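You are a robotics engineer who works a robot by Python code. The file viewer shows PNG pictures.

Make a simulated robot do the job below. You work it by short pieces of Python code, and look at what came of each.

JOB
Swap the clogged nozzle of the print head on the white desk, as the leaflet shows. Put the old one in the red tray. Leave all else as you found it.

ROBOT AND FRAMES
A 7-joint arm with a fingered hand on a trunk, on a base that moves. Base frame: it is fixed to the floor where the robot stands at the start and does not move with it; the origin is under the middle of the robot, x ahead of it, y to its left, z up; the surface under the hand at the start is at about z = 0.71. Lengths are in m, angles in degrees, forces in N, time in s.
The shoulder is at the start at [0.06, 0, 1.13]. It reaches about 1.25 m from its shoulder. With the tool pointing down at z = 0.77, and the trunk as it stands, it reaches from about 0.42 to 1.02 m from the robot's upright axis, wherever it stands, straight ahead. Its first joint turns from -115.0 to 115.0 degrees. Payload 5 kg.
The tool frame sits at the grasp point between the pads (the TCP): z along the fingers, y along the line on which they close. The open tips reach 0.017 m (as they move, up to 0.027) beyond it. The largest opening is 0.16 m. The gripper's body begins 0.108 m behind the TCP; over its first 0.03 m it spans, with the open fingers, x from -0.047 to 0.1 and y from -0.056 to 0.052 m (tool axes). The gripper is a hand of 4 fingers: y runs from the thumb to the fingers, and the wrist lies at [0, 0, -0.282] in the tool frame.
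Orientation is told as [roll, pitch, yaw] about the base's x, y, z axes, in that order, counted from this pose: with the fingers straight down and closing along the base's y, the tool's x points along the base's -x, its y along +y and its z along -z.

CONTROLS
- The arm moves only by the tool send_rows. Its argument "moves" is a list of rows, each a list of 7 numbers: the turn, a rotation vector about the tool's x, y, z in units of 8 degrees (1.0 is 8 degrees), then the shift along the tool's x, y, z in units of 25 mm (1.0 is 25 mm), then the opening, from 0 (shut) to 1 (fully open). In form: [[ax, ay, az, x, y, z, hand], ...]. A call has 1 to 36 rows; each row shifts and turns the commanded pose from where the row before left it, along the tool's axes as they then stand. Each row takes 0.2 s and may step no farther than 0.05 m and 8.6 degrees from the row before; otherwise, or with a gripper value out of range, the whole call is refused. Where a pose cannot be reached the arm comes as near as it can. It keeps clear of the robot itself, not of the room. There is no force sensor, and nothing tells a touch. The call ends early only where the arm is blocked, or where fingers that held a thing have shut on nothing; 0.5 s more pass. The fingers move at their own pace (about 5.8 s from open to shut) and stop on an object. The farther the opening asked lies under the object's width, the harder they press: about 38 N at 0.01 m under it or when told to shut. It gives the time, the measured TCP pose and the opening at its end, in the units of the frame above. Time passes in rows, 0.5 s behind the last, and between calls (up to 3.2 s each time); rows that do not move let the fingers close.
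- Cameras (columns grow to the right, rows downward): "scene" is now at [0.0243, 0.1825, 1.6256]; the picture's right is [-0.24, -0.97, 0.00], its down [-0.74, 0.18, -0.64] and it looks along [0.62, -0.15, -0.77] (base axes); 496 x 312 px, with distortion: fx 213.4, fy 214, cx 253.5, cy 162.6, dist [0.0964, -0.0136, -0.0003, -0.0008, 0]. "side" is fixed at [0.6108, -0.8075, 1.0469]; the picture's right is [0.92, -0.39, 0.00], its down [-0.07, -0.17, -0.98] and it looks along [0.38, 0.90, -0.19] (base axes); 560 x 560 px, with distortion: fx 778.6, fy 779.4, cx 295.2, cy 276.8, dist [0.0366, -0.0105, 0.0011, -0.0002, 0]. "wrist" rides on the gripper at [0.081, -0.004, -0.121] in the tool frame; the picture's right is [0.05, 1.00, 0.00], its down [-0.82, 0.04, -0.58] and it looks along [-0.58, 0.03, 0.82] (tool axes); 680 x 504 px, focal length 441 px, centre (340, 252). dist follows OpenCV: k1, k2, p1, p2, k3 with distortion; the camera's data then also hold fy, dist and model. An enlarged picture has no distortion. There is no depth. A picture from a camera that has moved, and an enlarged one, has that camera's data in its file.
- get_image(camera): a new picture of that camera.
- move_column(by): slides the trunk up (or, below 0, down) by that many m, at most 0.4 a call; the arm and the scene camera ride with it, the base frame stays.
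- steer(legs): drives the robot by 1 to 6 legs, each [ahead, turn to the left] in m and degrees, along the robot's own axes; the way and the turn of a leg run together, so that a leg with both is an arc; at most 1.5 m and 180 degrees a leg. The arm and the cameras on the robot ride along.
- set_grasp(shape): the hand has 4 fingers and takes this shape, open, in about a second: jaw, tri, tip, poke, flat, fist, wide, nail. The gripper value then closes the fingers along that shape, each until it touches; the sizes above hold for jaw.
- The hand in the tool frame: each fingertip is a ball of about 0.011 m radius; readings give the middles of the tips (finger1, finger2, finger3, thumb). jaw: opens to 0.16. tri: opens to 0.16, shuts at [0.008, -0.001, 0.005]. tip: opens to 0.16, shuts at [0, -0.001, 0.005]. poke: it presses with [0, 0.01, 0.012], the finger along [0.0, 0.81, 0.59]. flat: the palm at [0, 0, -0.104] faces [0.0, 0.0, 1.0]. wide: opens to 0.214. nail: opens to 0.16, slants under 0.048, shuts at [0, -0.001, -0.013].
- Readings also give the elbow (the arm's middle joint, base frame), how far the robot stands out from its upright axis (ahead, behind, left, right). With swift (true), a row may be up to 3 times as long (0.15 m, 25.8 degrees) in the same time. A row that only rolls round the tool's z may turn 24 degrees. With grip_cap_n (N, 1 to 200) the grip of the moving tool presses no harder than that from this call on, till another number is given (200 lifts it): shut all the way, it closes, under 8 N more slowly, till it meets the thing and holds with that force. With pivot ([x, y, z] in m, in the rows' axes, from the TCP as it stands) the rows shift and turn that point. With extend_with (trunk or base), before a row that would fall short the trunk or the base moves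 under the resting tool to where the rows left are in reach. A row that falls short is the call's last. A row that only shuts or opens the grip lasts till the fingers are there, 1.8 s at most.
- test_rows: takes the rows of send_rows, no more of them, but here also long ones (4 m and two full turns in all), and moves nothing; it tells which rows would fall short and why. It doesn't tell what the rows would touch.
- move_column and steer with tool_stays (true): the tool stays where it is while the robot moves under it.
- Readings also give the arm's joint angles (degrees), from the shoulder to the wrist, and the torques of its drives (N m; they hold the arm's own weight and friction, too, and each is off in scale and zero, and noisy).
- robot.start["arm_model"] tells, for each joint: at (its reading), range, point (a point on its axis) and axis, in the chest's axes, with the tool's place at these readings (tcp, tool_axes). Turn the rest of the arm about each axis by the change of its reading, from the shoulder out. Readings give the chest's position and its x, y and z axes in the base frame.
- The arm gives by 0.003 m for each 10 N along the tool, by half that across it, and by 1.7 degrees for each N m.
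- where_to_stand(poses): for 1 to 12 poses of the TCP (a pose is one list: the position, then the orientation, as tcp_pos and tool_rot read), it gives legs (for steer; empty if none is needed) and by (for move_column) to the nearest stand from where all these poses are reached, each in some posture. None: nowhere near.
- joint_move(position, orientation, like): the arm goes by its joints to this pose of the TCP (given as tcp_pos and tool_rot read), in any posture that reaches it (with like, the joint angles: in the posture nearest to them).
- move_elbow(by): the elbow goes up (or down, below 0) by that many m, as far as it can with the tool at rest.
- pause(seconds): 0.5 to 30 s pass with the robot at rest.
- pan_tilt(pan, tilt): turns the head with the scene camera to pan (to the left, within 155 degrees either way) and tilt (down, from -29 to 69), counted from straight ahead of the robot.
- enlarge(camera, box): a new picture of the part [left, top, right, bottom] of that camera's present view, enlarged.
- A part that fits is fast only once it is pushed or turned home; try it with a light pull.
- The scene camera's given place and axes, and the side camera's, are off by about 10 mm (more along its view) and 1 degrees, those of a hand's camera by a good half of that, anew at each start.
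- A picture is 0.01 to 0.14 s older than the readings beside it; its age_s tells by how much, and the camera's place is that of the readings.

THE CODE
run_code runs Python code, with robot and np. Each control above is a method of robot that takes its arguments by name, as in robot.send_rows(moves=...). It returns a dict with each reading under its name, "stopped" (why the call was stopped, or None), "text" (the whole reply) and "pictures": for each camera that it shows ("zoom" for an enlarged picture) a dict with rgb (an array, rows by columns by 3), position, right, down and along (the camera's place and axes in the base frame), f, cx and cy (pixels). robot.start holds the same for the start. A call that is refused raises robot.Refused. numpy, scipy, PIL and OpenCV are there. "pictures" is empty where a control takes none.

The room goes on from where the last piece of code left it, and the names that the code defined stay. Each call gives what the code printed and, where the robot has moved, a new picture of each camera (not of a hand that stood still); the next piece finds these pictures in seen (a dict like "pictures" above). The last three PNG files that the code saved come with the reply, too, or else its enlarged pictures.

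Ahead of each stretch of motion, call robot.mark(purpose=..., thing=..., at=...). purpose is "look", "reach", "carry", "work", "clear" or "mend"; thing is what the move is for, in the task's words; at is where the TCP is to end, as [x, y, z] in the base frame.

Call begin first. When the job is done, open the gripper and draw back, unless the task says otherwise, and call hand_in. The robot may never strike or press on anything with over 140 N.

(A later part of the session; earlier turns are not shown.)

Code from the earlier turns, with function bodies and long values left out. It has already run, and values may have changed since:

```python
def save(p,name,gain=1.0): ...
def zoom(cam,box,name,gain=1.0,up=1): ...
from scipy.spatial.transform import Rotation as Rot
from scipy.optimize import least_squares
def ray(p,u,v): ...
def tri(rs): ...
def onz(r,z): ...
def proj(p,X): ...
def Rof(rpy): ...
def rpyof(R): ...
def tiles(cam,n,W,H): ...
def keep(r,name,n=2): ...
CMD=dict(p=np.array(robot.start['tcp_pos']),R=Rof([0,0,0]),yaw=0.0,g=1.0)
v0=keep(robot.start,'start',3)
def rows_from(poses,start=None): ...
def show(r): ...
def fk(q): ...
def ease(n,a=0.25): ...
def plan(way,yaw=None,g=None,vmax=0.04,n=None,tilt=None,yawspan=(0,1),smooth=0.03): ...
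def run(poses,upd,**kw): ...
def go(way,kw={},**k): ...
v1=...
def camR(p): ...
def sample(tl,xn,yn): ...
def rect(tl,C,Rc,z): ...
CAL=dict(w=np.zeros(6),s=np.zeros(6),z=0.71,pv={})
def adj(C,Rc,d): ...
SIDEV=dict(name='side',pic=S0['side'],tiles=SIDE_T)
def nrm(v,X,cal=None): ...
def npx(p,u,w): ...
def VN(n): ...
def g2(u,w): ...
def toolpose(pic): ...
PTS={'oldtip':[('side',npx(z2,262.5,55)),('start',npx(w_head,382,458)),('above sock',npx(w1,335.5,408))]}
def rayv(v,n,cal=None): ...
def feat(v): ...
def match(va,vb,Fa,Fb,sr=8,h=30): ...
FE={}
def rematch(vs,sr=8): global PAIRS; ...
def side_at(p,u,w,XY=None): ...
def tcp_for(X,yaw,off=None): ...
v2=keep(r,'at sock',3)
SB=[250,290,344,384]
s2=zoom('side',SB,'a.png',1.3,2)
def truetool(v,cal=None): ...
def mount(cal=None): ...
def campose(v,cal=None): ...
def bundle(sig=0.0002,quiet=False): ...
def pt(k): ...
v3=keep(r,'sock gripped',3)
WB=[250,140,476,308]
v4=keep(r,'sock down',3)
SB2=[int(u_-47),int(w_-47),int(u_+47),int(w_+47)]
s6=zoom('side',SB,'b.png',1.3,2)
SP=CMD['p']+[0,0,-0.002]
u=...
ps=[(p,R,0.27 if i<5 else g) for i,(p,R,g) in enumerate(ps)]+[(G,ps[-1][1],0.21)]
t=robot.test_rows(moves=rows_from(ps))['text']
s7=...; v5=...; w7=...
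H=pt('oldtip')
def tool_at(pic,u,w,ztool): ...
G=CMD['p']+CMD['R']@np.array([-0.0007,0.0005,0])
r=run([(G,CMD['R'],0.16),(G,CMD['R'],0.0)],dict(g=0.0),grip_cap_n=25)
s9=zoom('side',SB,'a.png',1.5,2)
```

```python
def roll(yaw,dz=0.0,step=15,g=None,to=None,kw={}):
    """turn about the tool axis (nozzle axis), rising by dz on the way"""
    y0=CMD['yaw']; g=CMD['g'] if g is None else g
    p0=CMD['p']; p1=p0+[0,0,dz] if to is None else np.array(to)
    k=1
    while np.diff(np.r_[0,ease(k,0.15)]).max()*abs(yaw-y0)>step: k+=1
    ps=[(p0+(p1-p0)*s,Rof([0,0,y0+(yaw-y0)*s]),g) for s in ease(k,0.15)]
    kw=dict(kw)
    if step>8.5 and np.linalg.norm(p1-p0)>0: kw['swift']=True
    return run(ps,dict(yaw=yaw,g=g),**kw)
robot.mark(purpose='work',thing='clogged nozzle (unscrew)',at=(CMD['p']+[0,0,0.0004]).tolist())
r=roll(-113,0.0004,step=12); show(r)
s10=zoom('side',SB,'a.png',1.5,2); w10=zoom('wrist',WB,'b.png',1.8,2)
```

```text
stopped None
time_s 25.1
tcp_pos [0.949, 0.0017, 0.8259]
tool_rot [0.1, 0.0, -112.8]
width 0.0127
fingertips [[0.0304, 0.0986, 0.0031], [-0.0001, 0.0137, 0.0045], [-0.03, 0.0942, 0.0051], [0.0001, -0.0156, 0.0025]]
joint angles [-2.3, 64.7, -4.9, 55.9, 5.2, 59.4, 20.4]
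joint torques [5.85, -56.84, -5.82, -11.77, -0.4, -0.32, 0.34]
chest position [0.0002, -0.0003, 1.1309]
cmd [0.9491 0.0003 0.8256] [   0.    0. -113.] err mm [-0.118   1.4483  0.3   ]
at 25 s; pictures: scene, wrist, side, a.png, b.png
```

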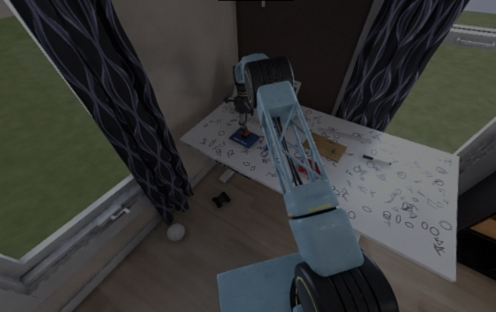

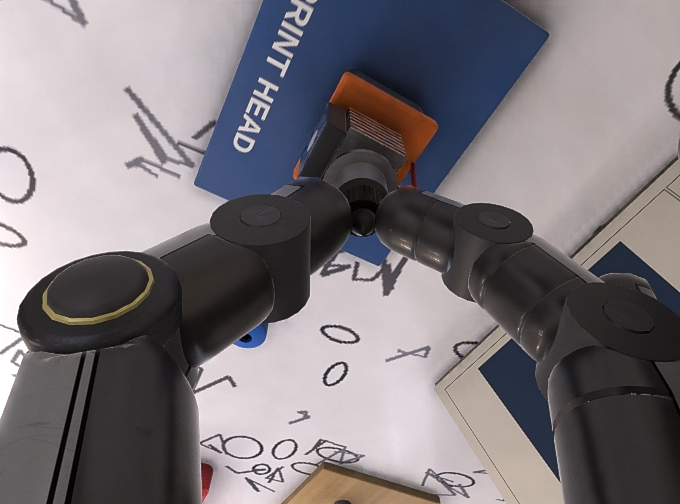

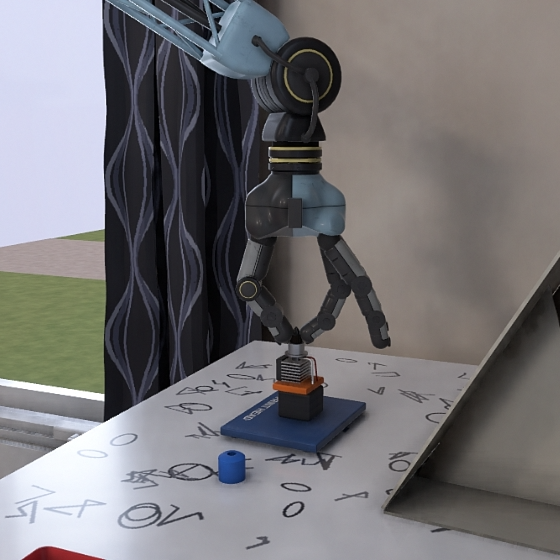

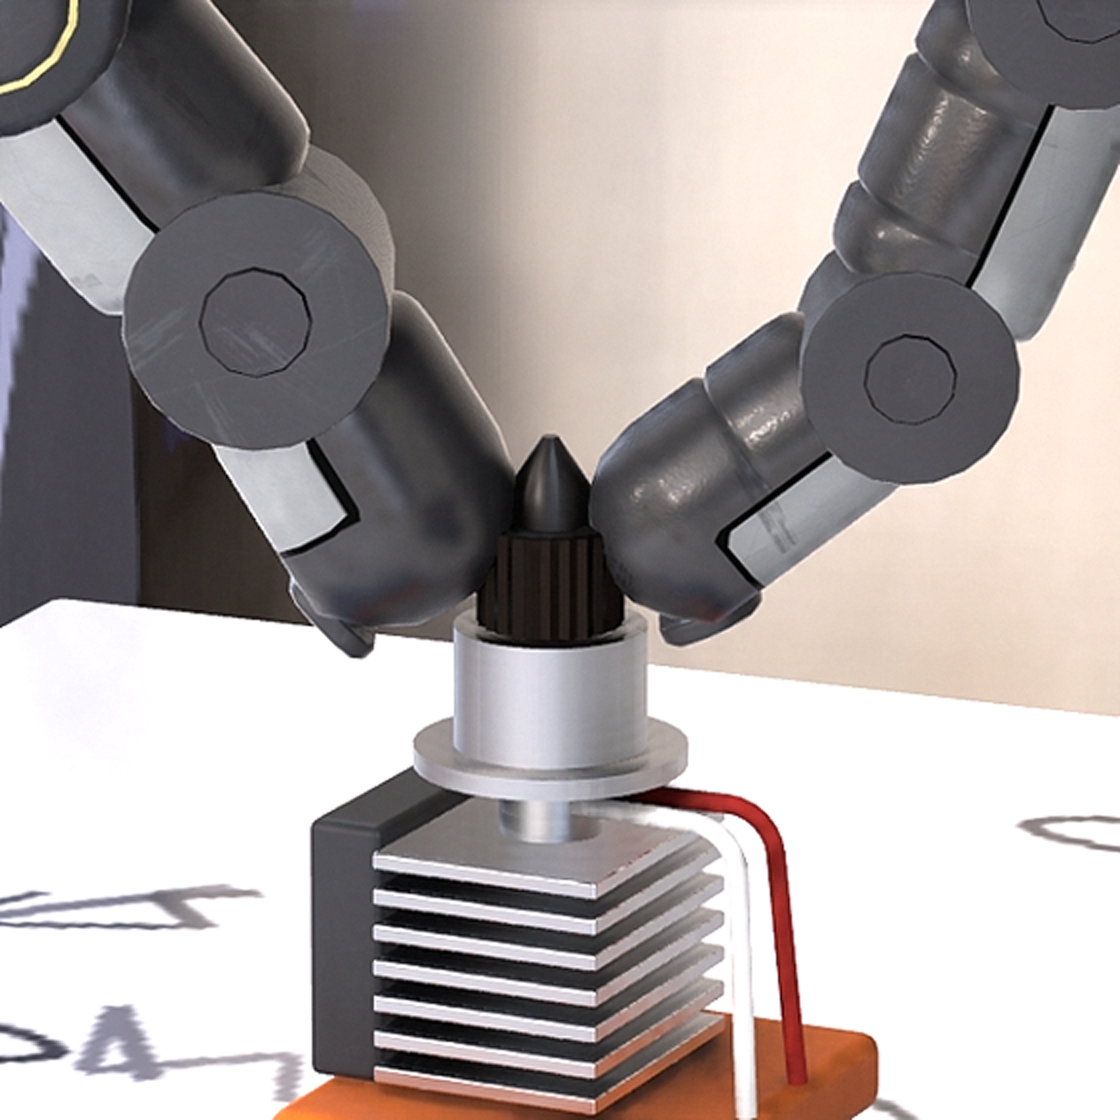

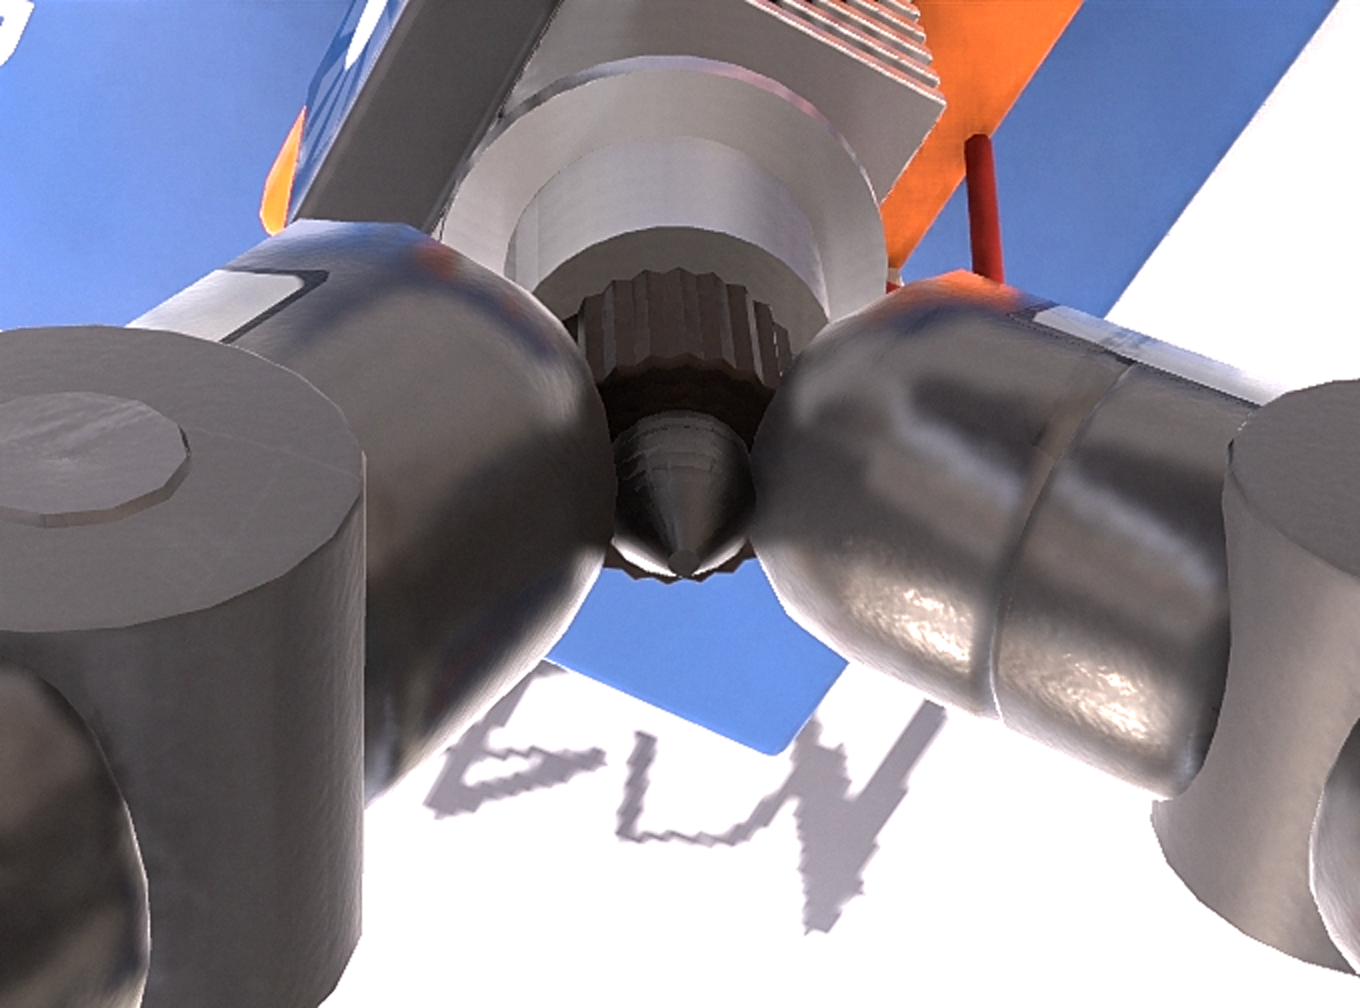

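```python
def tipz(s):
    g=s['rgb'].astype(float); g=g[...,2]
    col=g[150:260,273:277].mean(1); bg=col[:8].mean()
    i=np.argmax(col<bg*0.72); y=150+i-(bg*0.72-col[i])/(col[i-1]-col[i])+0.5
    C,d=rayv(SIDEV,npx(s,275,y)); t=np.linalg.norm(H[:2]-C[:2])/np.linalg.norm(d[:2]); return round((C+d*t)[2]*1000,2)
print([tipz(s) for s in (s2,s6,s7,s9,s10)])
robot.mark(purpose='work',thing='clogged nozzle (unscrew)',at=(CMD['p']+[0,0,0.0005]).tolist())
r=roll(67,0.0005,step=14); show(r)
s11=zoom('side',SB,'a.png',1.5,2); w11=zoom('wrist',WB,'b.png',1.8,2); print(tipz(s11))
```

```text
[np.float64(830.19), np.float64(830.14), np.float64(830.22), np.float64(830.21), np.float64(830.44)]
stopped None
time_s 28.6
tcp_pos [0.9488, 0.0003, 0.8252]
tool_rot [0.1, -0.3, 67.4]
width 0.0126
fingertips [[0.0304, 0.0986, 0.0031], [-0.0001, 0.0137, 0.0045], [-0.03, 0.0942, 0.0051], [0.0001, -0.0156, 0.0025]]
joint angles [12.9, 67.9, 29.6, 55.6, -30.6, 63.1, -143.2]
joint torques [2.16, -52.85, 1.5, -9.22, 0.29, 0.55, 0.23]
chest position [0.0002, -0.0006, 1.1309]
cmd [0.9491 0.0003 0.8261] [ 0.  0. 67.] err mm [-0.318   0.0483 -0.9   ]
830.79
at 29 s; pictures: scene, wrist, side, a.png, b.png
```

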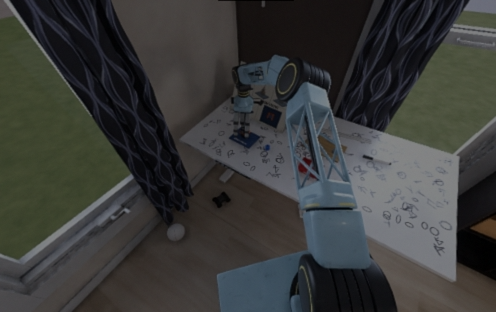

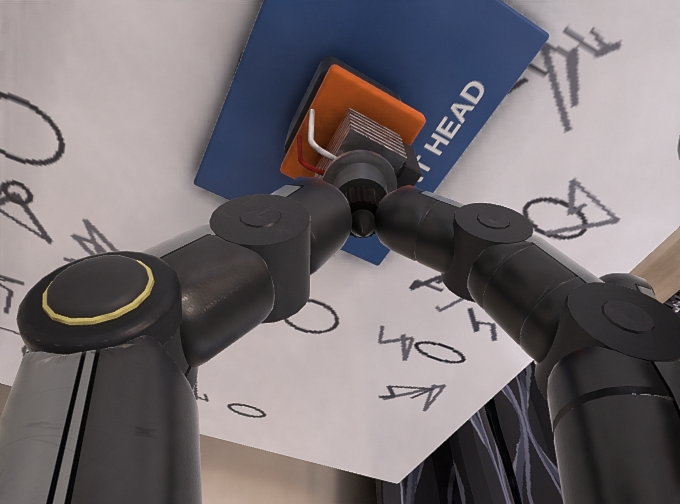

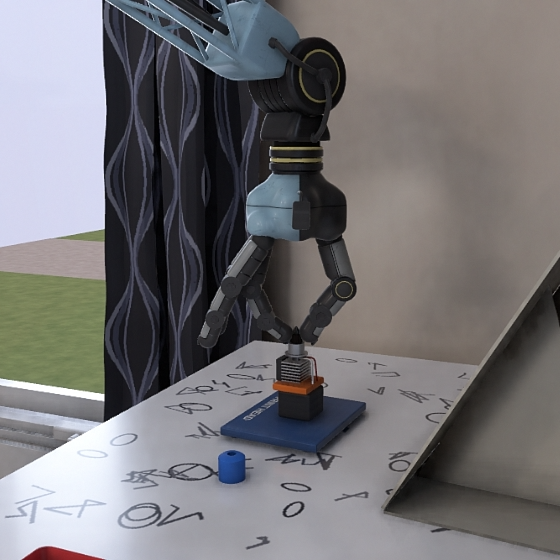

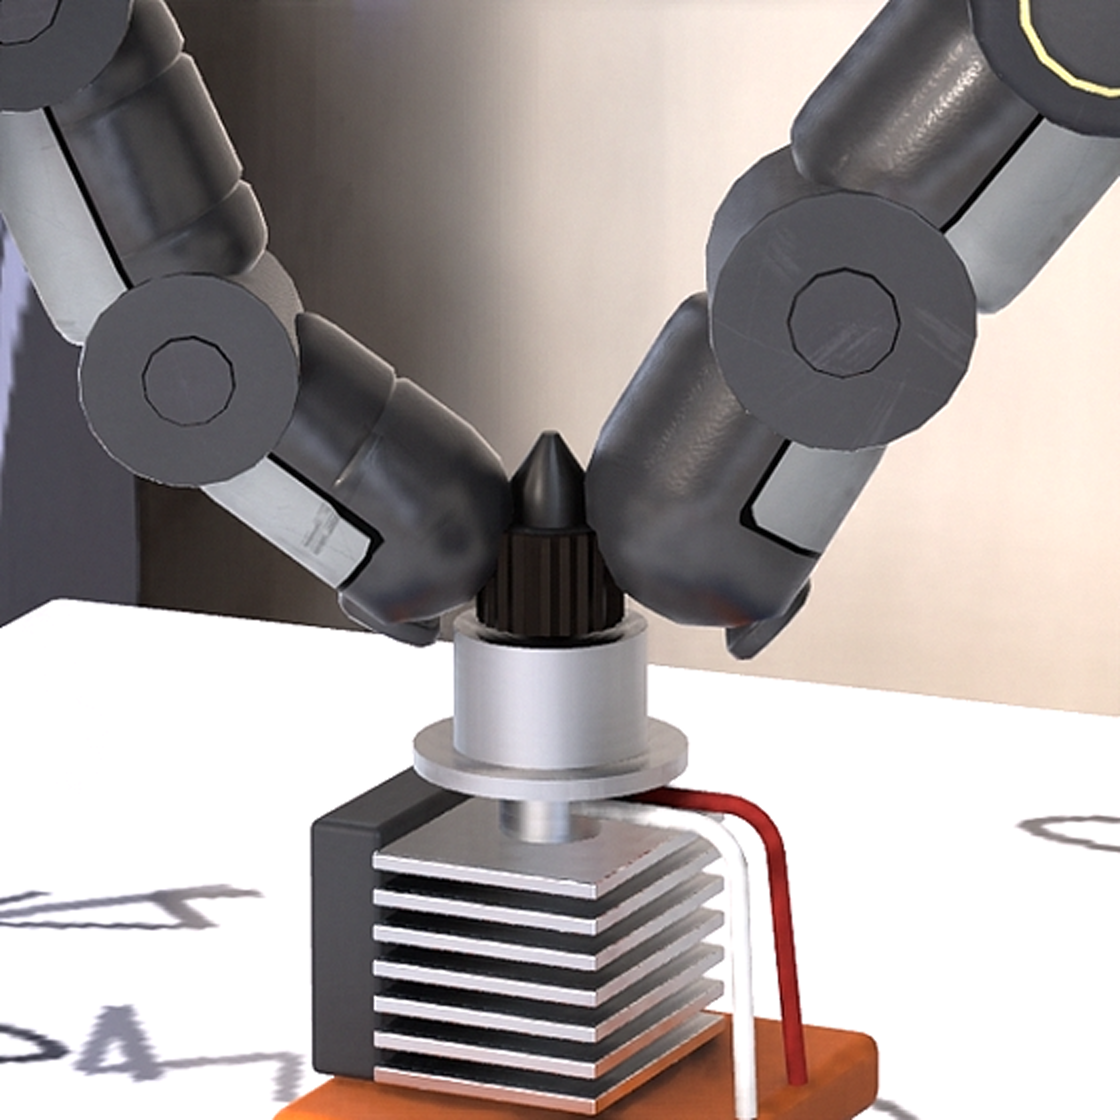

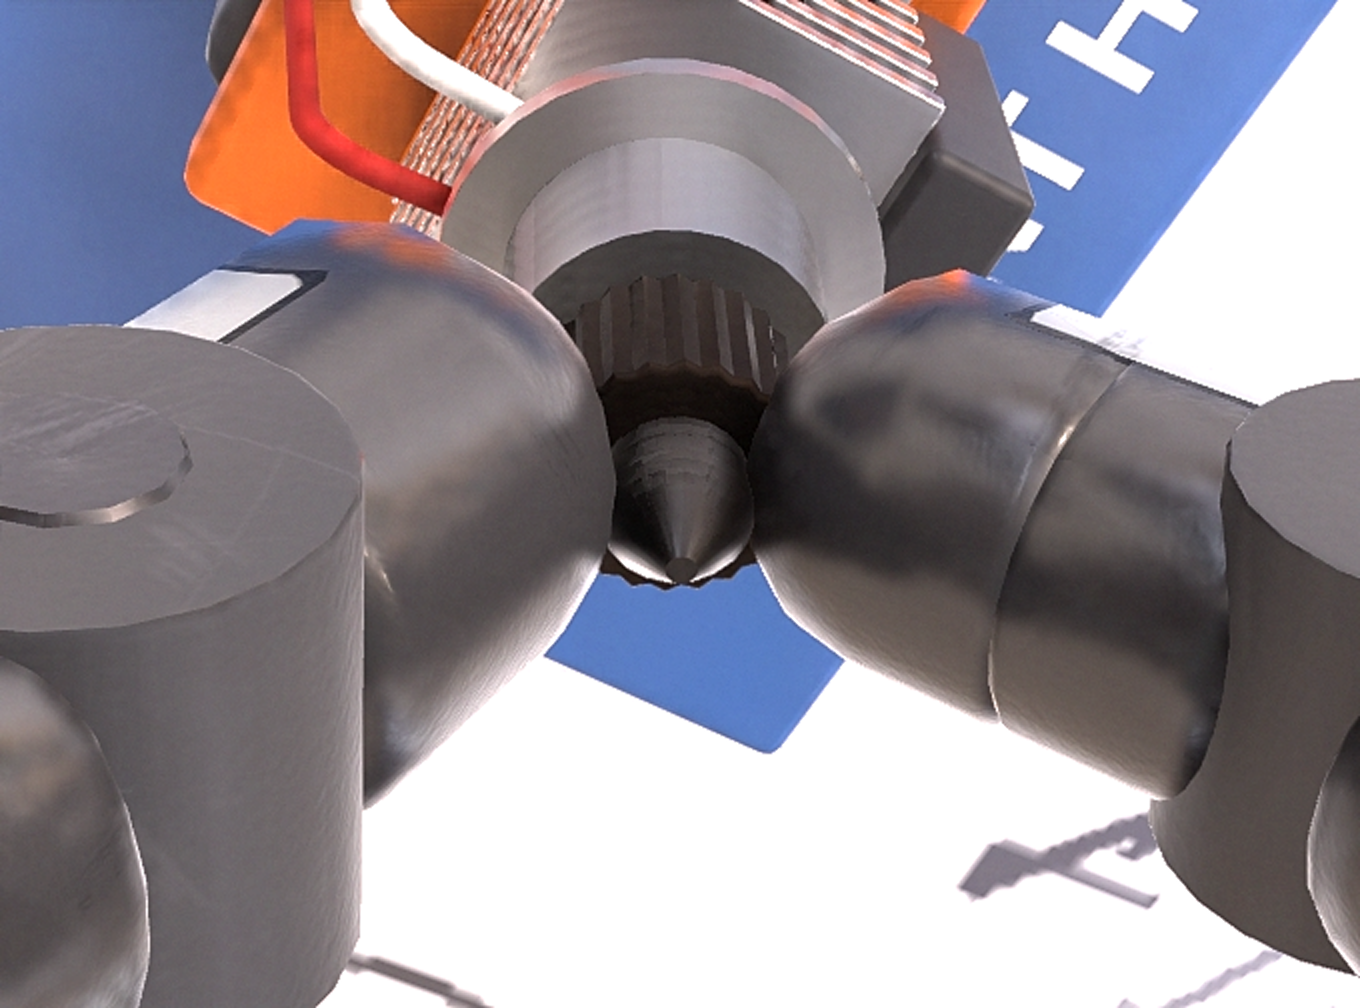

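```python
robot.mark(purpose='work',thing='clogged nozzle (unscrew, light pull)',at=(CMD['p']+[0,0,0.0015]).tolist())
r=roll(85,0.0015,step=8); show(r)
s12=zoom('side',SB,'a.png',1.5,1); w12=zoom('wrist',WB,'b.png',1.8,1); print(tipz(s12))
```

```text
stopped None
time_s 30.0
tcp_pos [0.949, 0.0005, 0.8257]
tool_rot [-0.1, -0.1, 85.0]
width 0.0124
fingertips [[0.0304, 0.0986, 0.0031], [-0.0001, 0.0137, 0.0045], [-0.03, 0.0942, 0.0051], [0.0001, -0.0156, 0.0025]]
joint angles [13.9, 68.4, 32.4, 55.7, -33.8, 63.7, -159.3]
joint torques [2.54, -56.64, 3.09, -9.5, 0.42, -0.13, 0.37]
chest position [0.0002, -0.0006, 1.1308]
cmd [0.9491 0.0003 0.8276] [ 0.  0. 85.] err mm [-0.118   0.2483 -1.9   ]
830.84
at 30 s; pictures: scene, wrist, side, a.png, b.png
```

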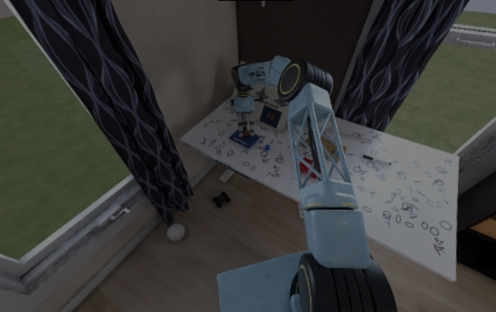

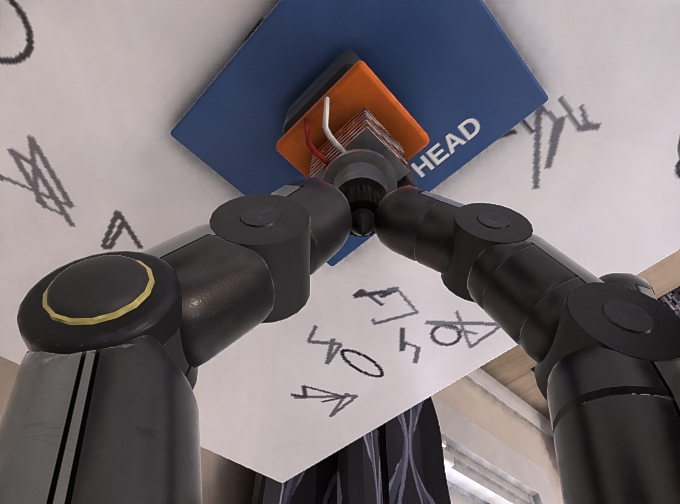

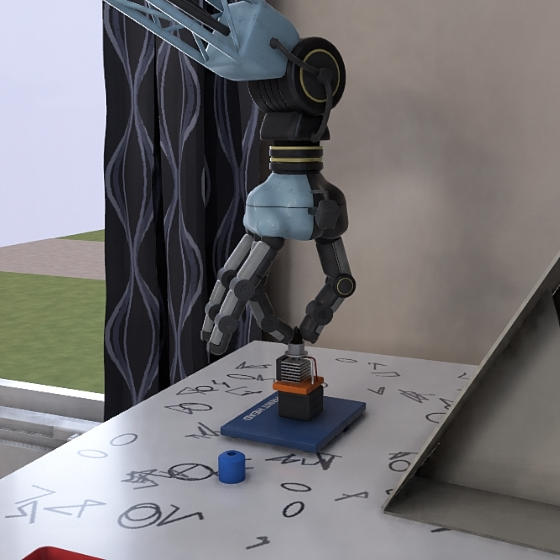

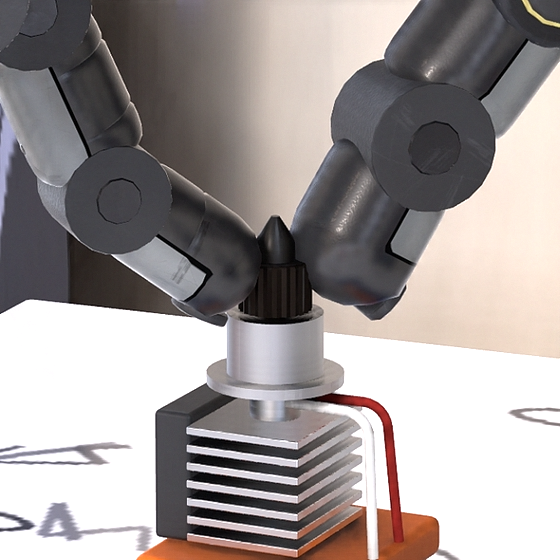

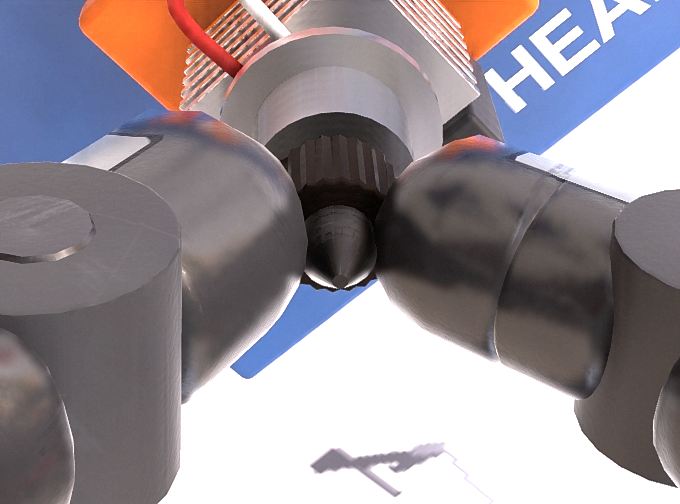

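```python
AX=np.array([0.9492,0.0003])
G=np.r_[AX,0.8245]
robot.mark(purpose='reach',thing='clogged nozzle (new grip for the next turn)',at=G.tolist())
def rollps(p,y0,y1,g,step=22,dz=0,a=0.15):
    k=1
    while np.diff(np.r_[0,ease(k,a)]).max()*abs(y1-y0)>step: k+=1
    return [(np.array(p)+[0,0,dz*s],Rof([0,0,y0+(y1-y0)*s]),g) for s in ease(k,a)]
ps=[(CMD['p'],CMD['R'],0.17),(G,Rof([0,0,79]),0.17)]+rollps(G,79,-262,0.17)
r=run(ps,dict(yaw=-262,g=0.17)); show(r)
w13=zoom('wrist',WB,'a.png',1.8,1); v6=keep(r,'at old 2',3)
print(tipz(zoom('side',SB,'c.png',1.5,1)))
if not r['stopped']:
    r=run([(G,CMD['R'],0.0)],dict(g=0.0),grip_cap_n=15); show(r)
    w14=zoom('wrist',WB,'b.png',1.8,1); s14=zoom('side',SB,'c.png',1.5,1)
```

```text
stopped None
time_s 35.8
tcp_pos [0.9486, 0.0018, 0.8226]
tool_rot [0.1, -0.1, 98.1]
width 0.0276
fingertips [[0.0308, 0.1247, -0.0152], [-0.0003, 0.0238, 0.0058], [-0.0305, 0.125, -0.015], [-0.0005, -0.0259, 0.0041]]
joint angles [-14.1, 68.9, -32.8, 55.4, 34.4, 64.0, 156.2]
joint torques [3.12, -55.74, -12.34, -11.54, -0.07, -0.02, 0.42]
chest position [0.0003, -0.0005, 1.1308]
cmd [0.9492 0.0003 0.8245] [ 0.  0. 98.] err mm [-0.6  1.5 -1.9]
830.83
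stopped None
time_s 37.5
tcp_pos [0.9484, 0.0017, 0.8221]
tool_rot [0.3, -0.1, 98.3]
width 0.0089
fingertips [[0.0295, 0.1113, -0.0044], [0.0, 0.0146, 0.0061], [-0.03, 0.1109, -0.0046], [0.0003, -0.017, 0.004]]
joint angles [-14.0, 68.9, -32.8, 55.4, 34.3, 64.0, 156.0]
joint torques [2.56, -57.9, -11.71, -11.57, 0.2, -0.44, 0.38]
chest position [0.0003, -0.0005, 1.1308]
cmd [0.9492 0.0003 0.8245] [ 0.  0. 98.] err mm [-0.8  1.4 -2.4]
at 37 s; pictures: scene, wrist, side, a.png, b.png, c.png
```

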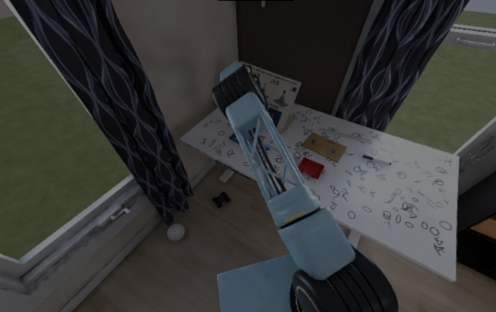

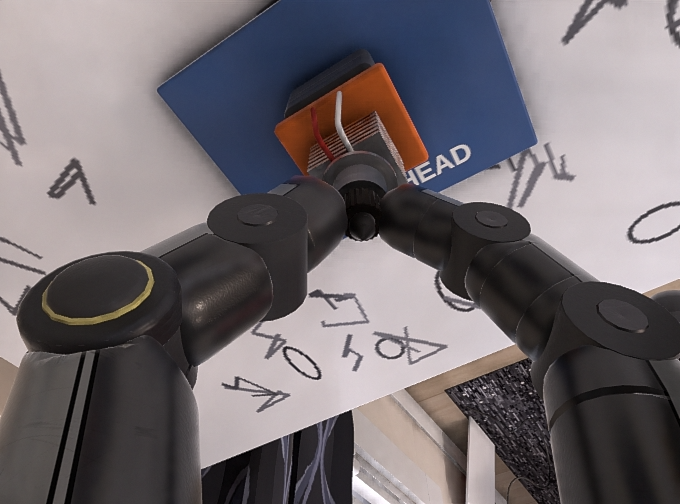

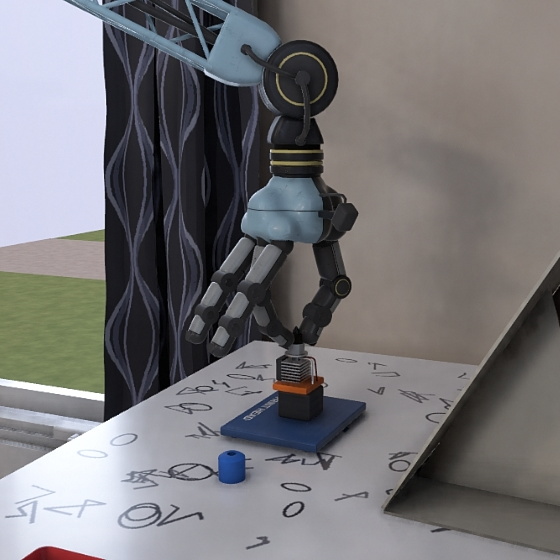

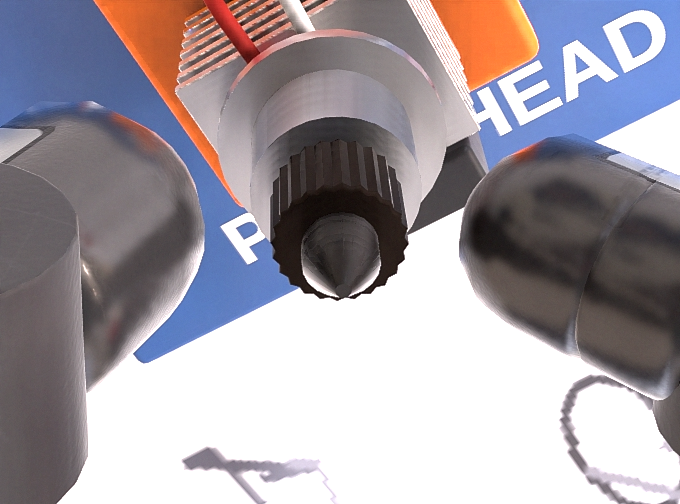

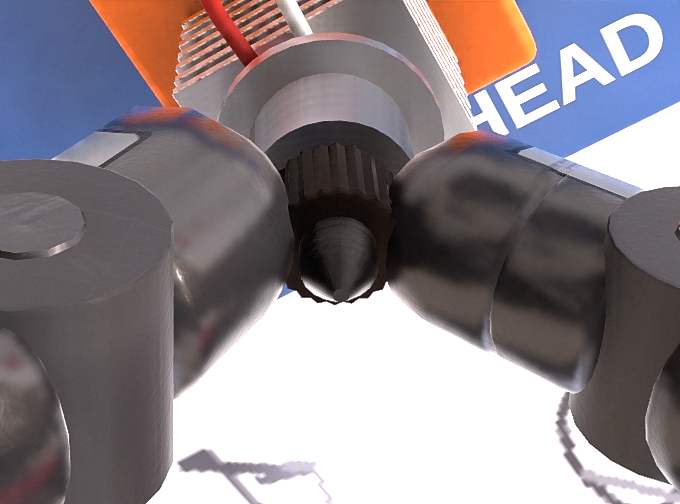

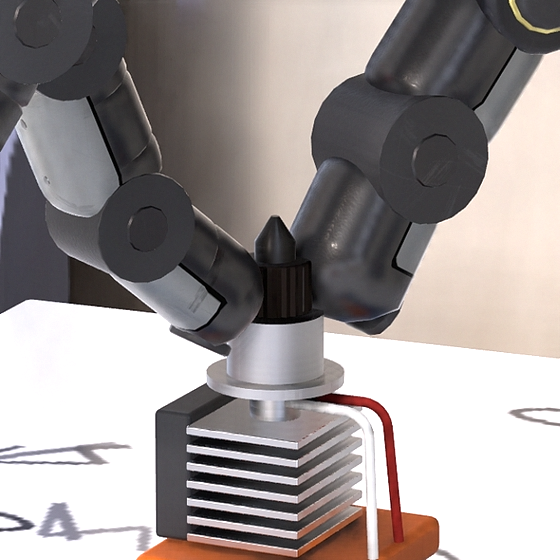

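```python
REF=[v0,v1,v2,v4,v5,SIDEV]
for v in REF: FE[v['name']]=feat(v)
def locate(v,quiet=False):
    CAL['pv'][v['name']]=np.r_[v['pos']-v['cmd'][0]-CAL['off'],Rot.from_matrix(Rof(v['rot'])@v['cmd'][1].T).as_rotvec()]
    x00=CAL['pv'][v['name']].copy()
    for it in range(2):
        F=feat(v); Xs=[];ns=[]
        for q in REF:
            m=match(q,v,FE[q['name']],F,10)
            if m:
                C,d=rayv(q,m[1]); Xs.append(C+d*((CAL['z']-C[2])/d[:,2:])); ns.append(m[3])
        Xs=np.vstack(Xs);ns=np.vstack(ns)
        def res(x):
            CAL['pv'][v['name']]=x; C,d=rayv(v,ns); X=C+d*((CAL['z']-C[2])/d[:,2:])
            return np.r_[(X-Xs)[:,:2].ravel()/0.0002*min(1,np.sqrt(40/len(ns))),(x-x00)[:3]/0.001,(x-x00)[3:]/0.002]
        s=least_squares(res,CAL['pv'][v['name']],loss='soft_l1',x_scale=0.001); res(s.x)
    p,R=truetool(v); sd=np.sqrt(np.diag(np.linalg.inv(s.jac.T@s.jac)))
    if not quiet: print(v['name'],len(ns),'true',p,rpyof(R),'true-cmd mm',(p-v['cmd'][0])*1000,'sd',np.round(sd[:3]*1000,2))
    return p,R
p,R=locate(v6); print(R.T@(H-p)*1000)
v7=keep(r,'old gripped 2',3); p,R=locate(v7); print(R.T@(H-p)*1000)
print(robot.test_rows(moves=[[0,0,0,0,0,0,0]])['text'])
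```

```text
at old 2 122 true [0.9497 0.0005 0.8233] [ 0.0925 -0.1147 97.9888] true-cmd mm [ 0.522   0.2402 -1.2109] sd [0.2  0.09 0.11]
[ 0.2968  0.3774 -6.6174]
old gripped 2 120 true [0.9495 0.0003 0.8227] [ 0.2004 -0.1083 98.2388] true-cmd mm [ 0.3439  0.0119 -1.7605] sd [0.2  0.09 0.1 ]
[ 0.0944  0.1842 -7.1666]
every row is in reach
fingertips at the last pose, as now bent (base frame): [[0.844, -0.045, 0.827], [0.935, -0.001, 0.817], [0.836, 0.015, 0.827], [0.966, 0.003, 0.819]]
at 37 s; pictures: scene, wrist, side, 159_zoom.png, 160_zoom.png, 161_zoom.png
```

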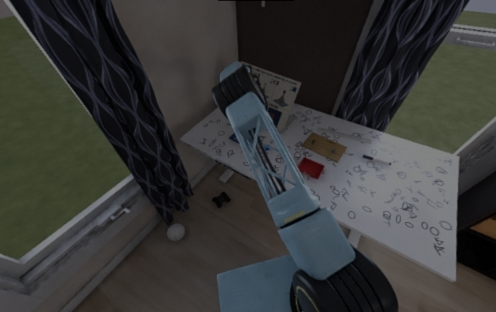

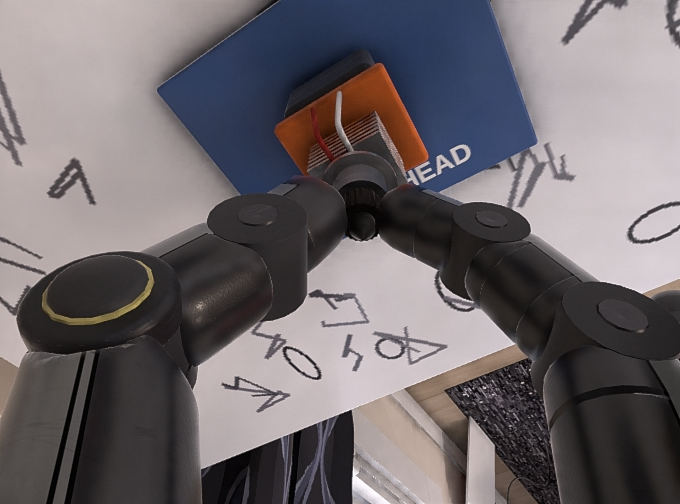

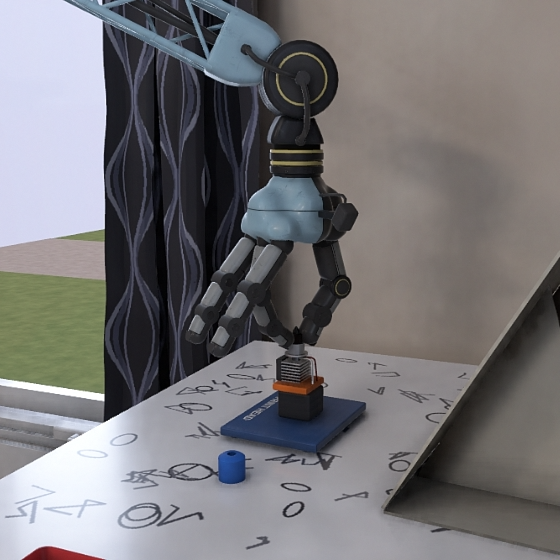

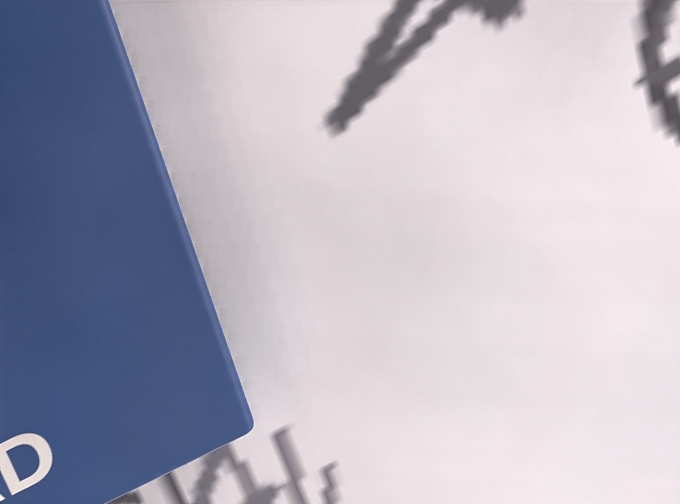

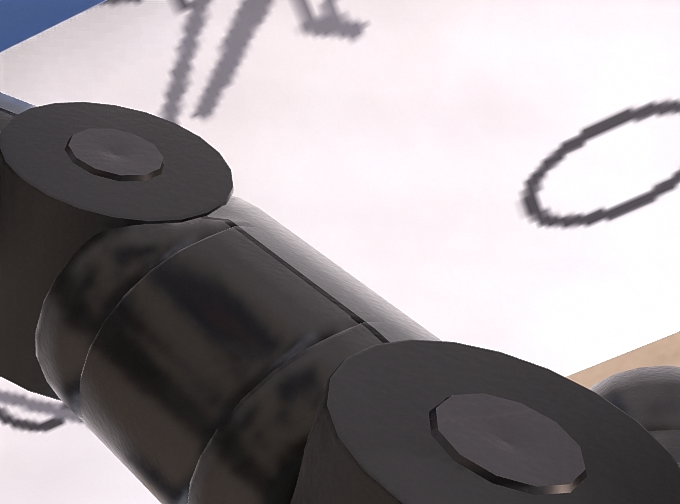

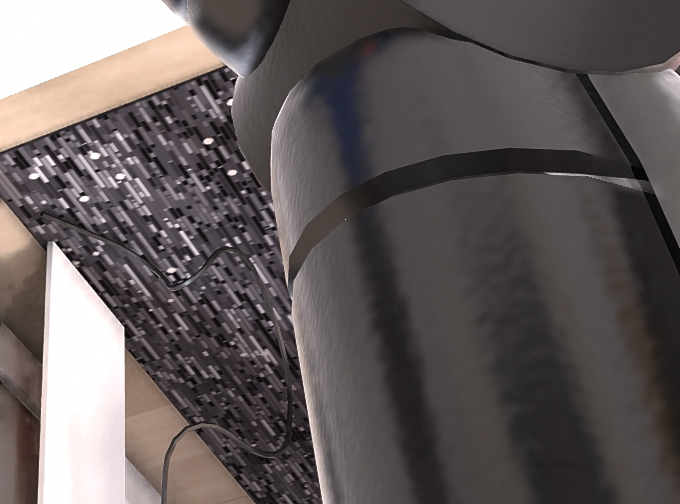

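```python
CMD['p']=CMD['p']+np.array([0.0002,0.0001,-0.0012])
robot.mark(purpose='work',thing='clogged nozzle (unscrew)',at=(CMD['p']+[0,0,0.001]).tolist())
r=roll(-113,0.001,step=14); show(r)
s15=zoom('side',SB,'a.png',1.5,2); w15=zoom('wrist',WB,'b.png',1.8,1); print(tipz(s15))
```

```text
stopped None
time_s 40.4
tcp_pos [0.9483, 0.0014, 0.8225]
tool_rot [-0.1, -0.2, -112.9]
width 0.0088
fingertips [[0.0299, 0.1019, 0.0018], [0.0, 0.0146, 0.0061], [-0.0297, 0.0949, 0.0042], [0.0003, -0.017, 0.004]]
joint angles [-2.0, 65.0, -4.4, 55.6, 4.6, 59.6, 20.7]
joint torques [1.27, -60.94, -3.82, -13.03, 0.37, -0.12, 0.45]
chest position [0.0004, -0.0004, 1.1308]
cmd [0.9494 0.0004 0.8243] [   0.    0. -113.] err mm [-1.1  1.  -1.8]
831.07
at 40 s; pictures: scene, wrist, side, a.png, b.png
```

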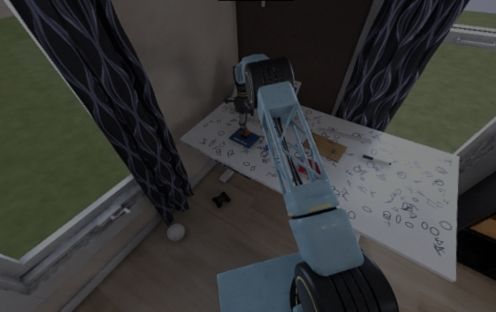

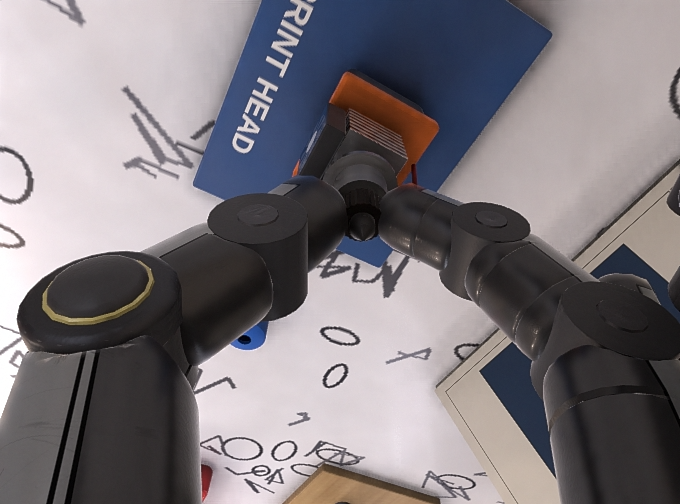

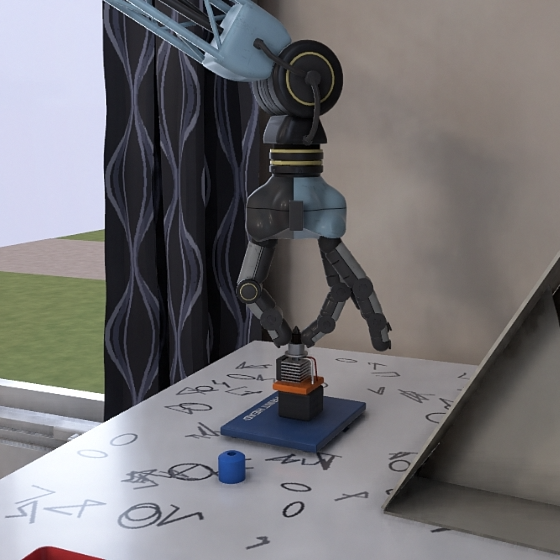

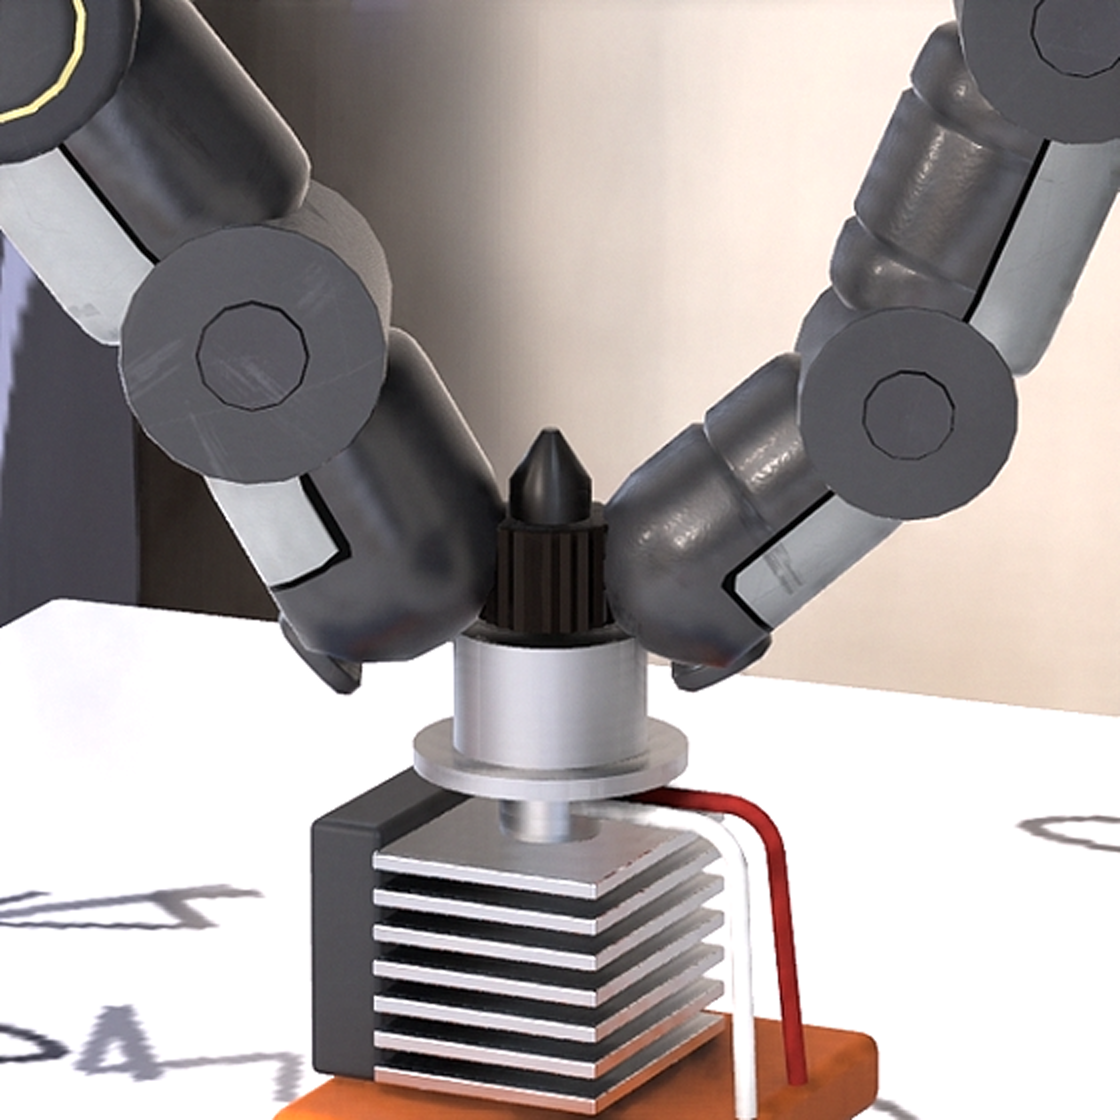

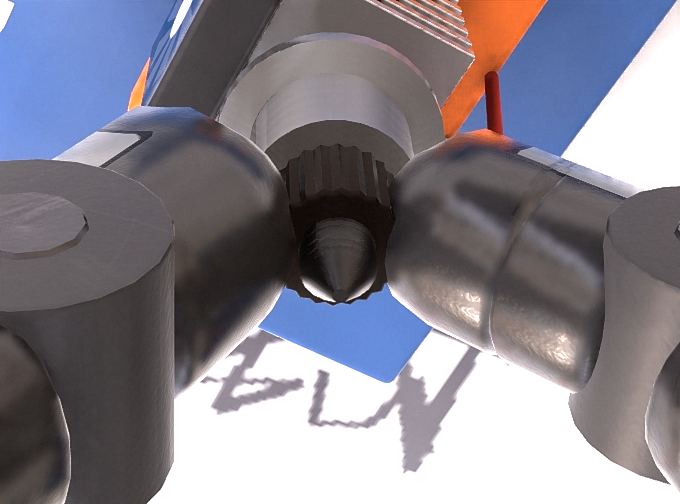

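```python
robot.mark(purpose='work',thing='clogged nozzle (unscrew)',at=(CMD['p']+[0,0,0.0008]).tolist())
r=roll(80,0.0008,step=16); show(r)
s16=zoom('side',SB,'a.png',1.5,2); w16=zoom('wrist',WB,'b.png',1.8,1); print(tipz(s16))
```

```text
stopped None
time_s 43.6
tcp_pos [0.9496, 0.0024, 0.8231]
tool_rot [0.1, 0.2, 80.3]
width 0.0075
fingertips [[0.0293, 0.1042, 0.0019], [0.0003, 0.0142, 0.0058], [-0.0297, 0.0949, 0.0042], [0.0003, -0.017, 0.004]]
joint angles [13.6, 68.6, 31.9, 55.5, -33.3, 63.9, -154.9]
joint torques [2.03, -59.55, 5.76, -10.72, 0.49, 0.46, 0.34]
chest position [0.0007, -0.0006, 1.1308]
cmd [0.9494 0.0004 0.8251] [ 0.  0. 80.] err mm [ 0.2  2.  -2. ]
831.5
at 44 s; pictures: scene, wrist, side, a.png, b.png
```

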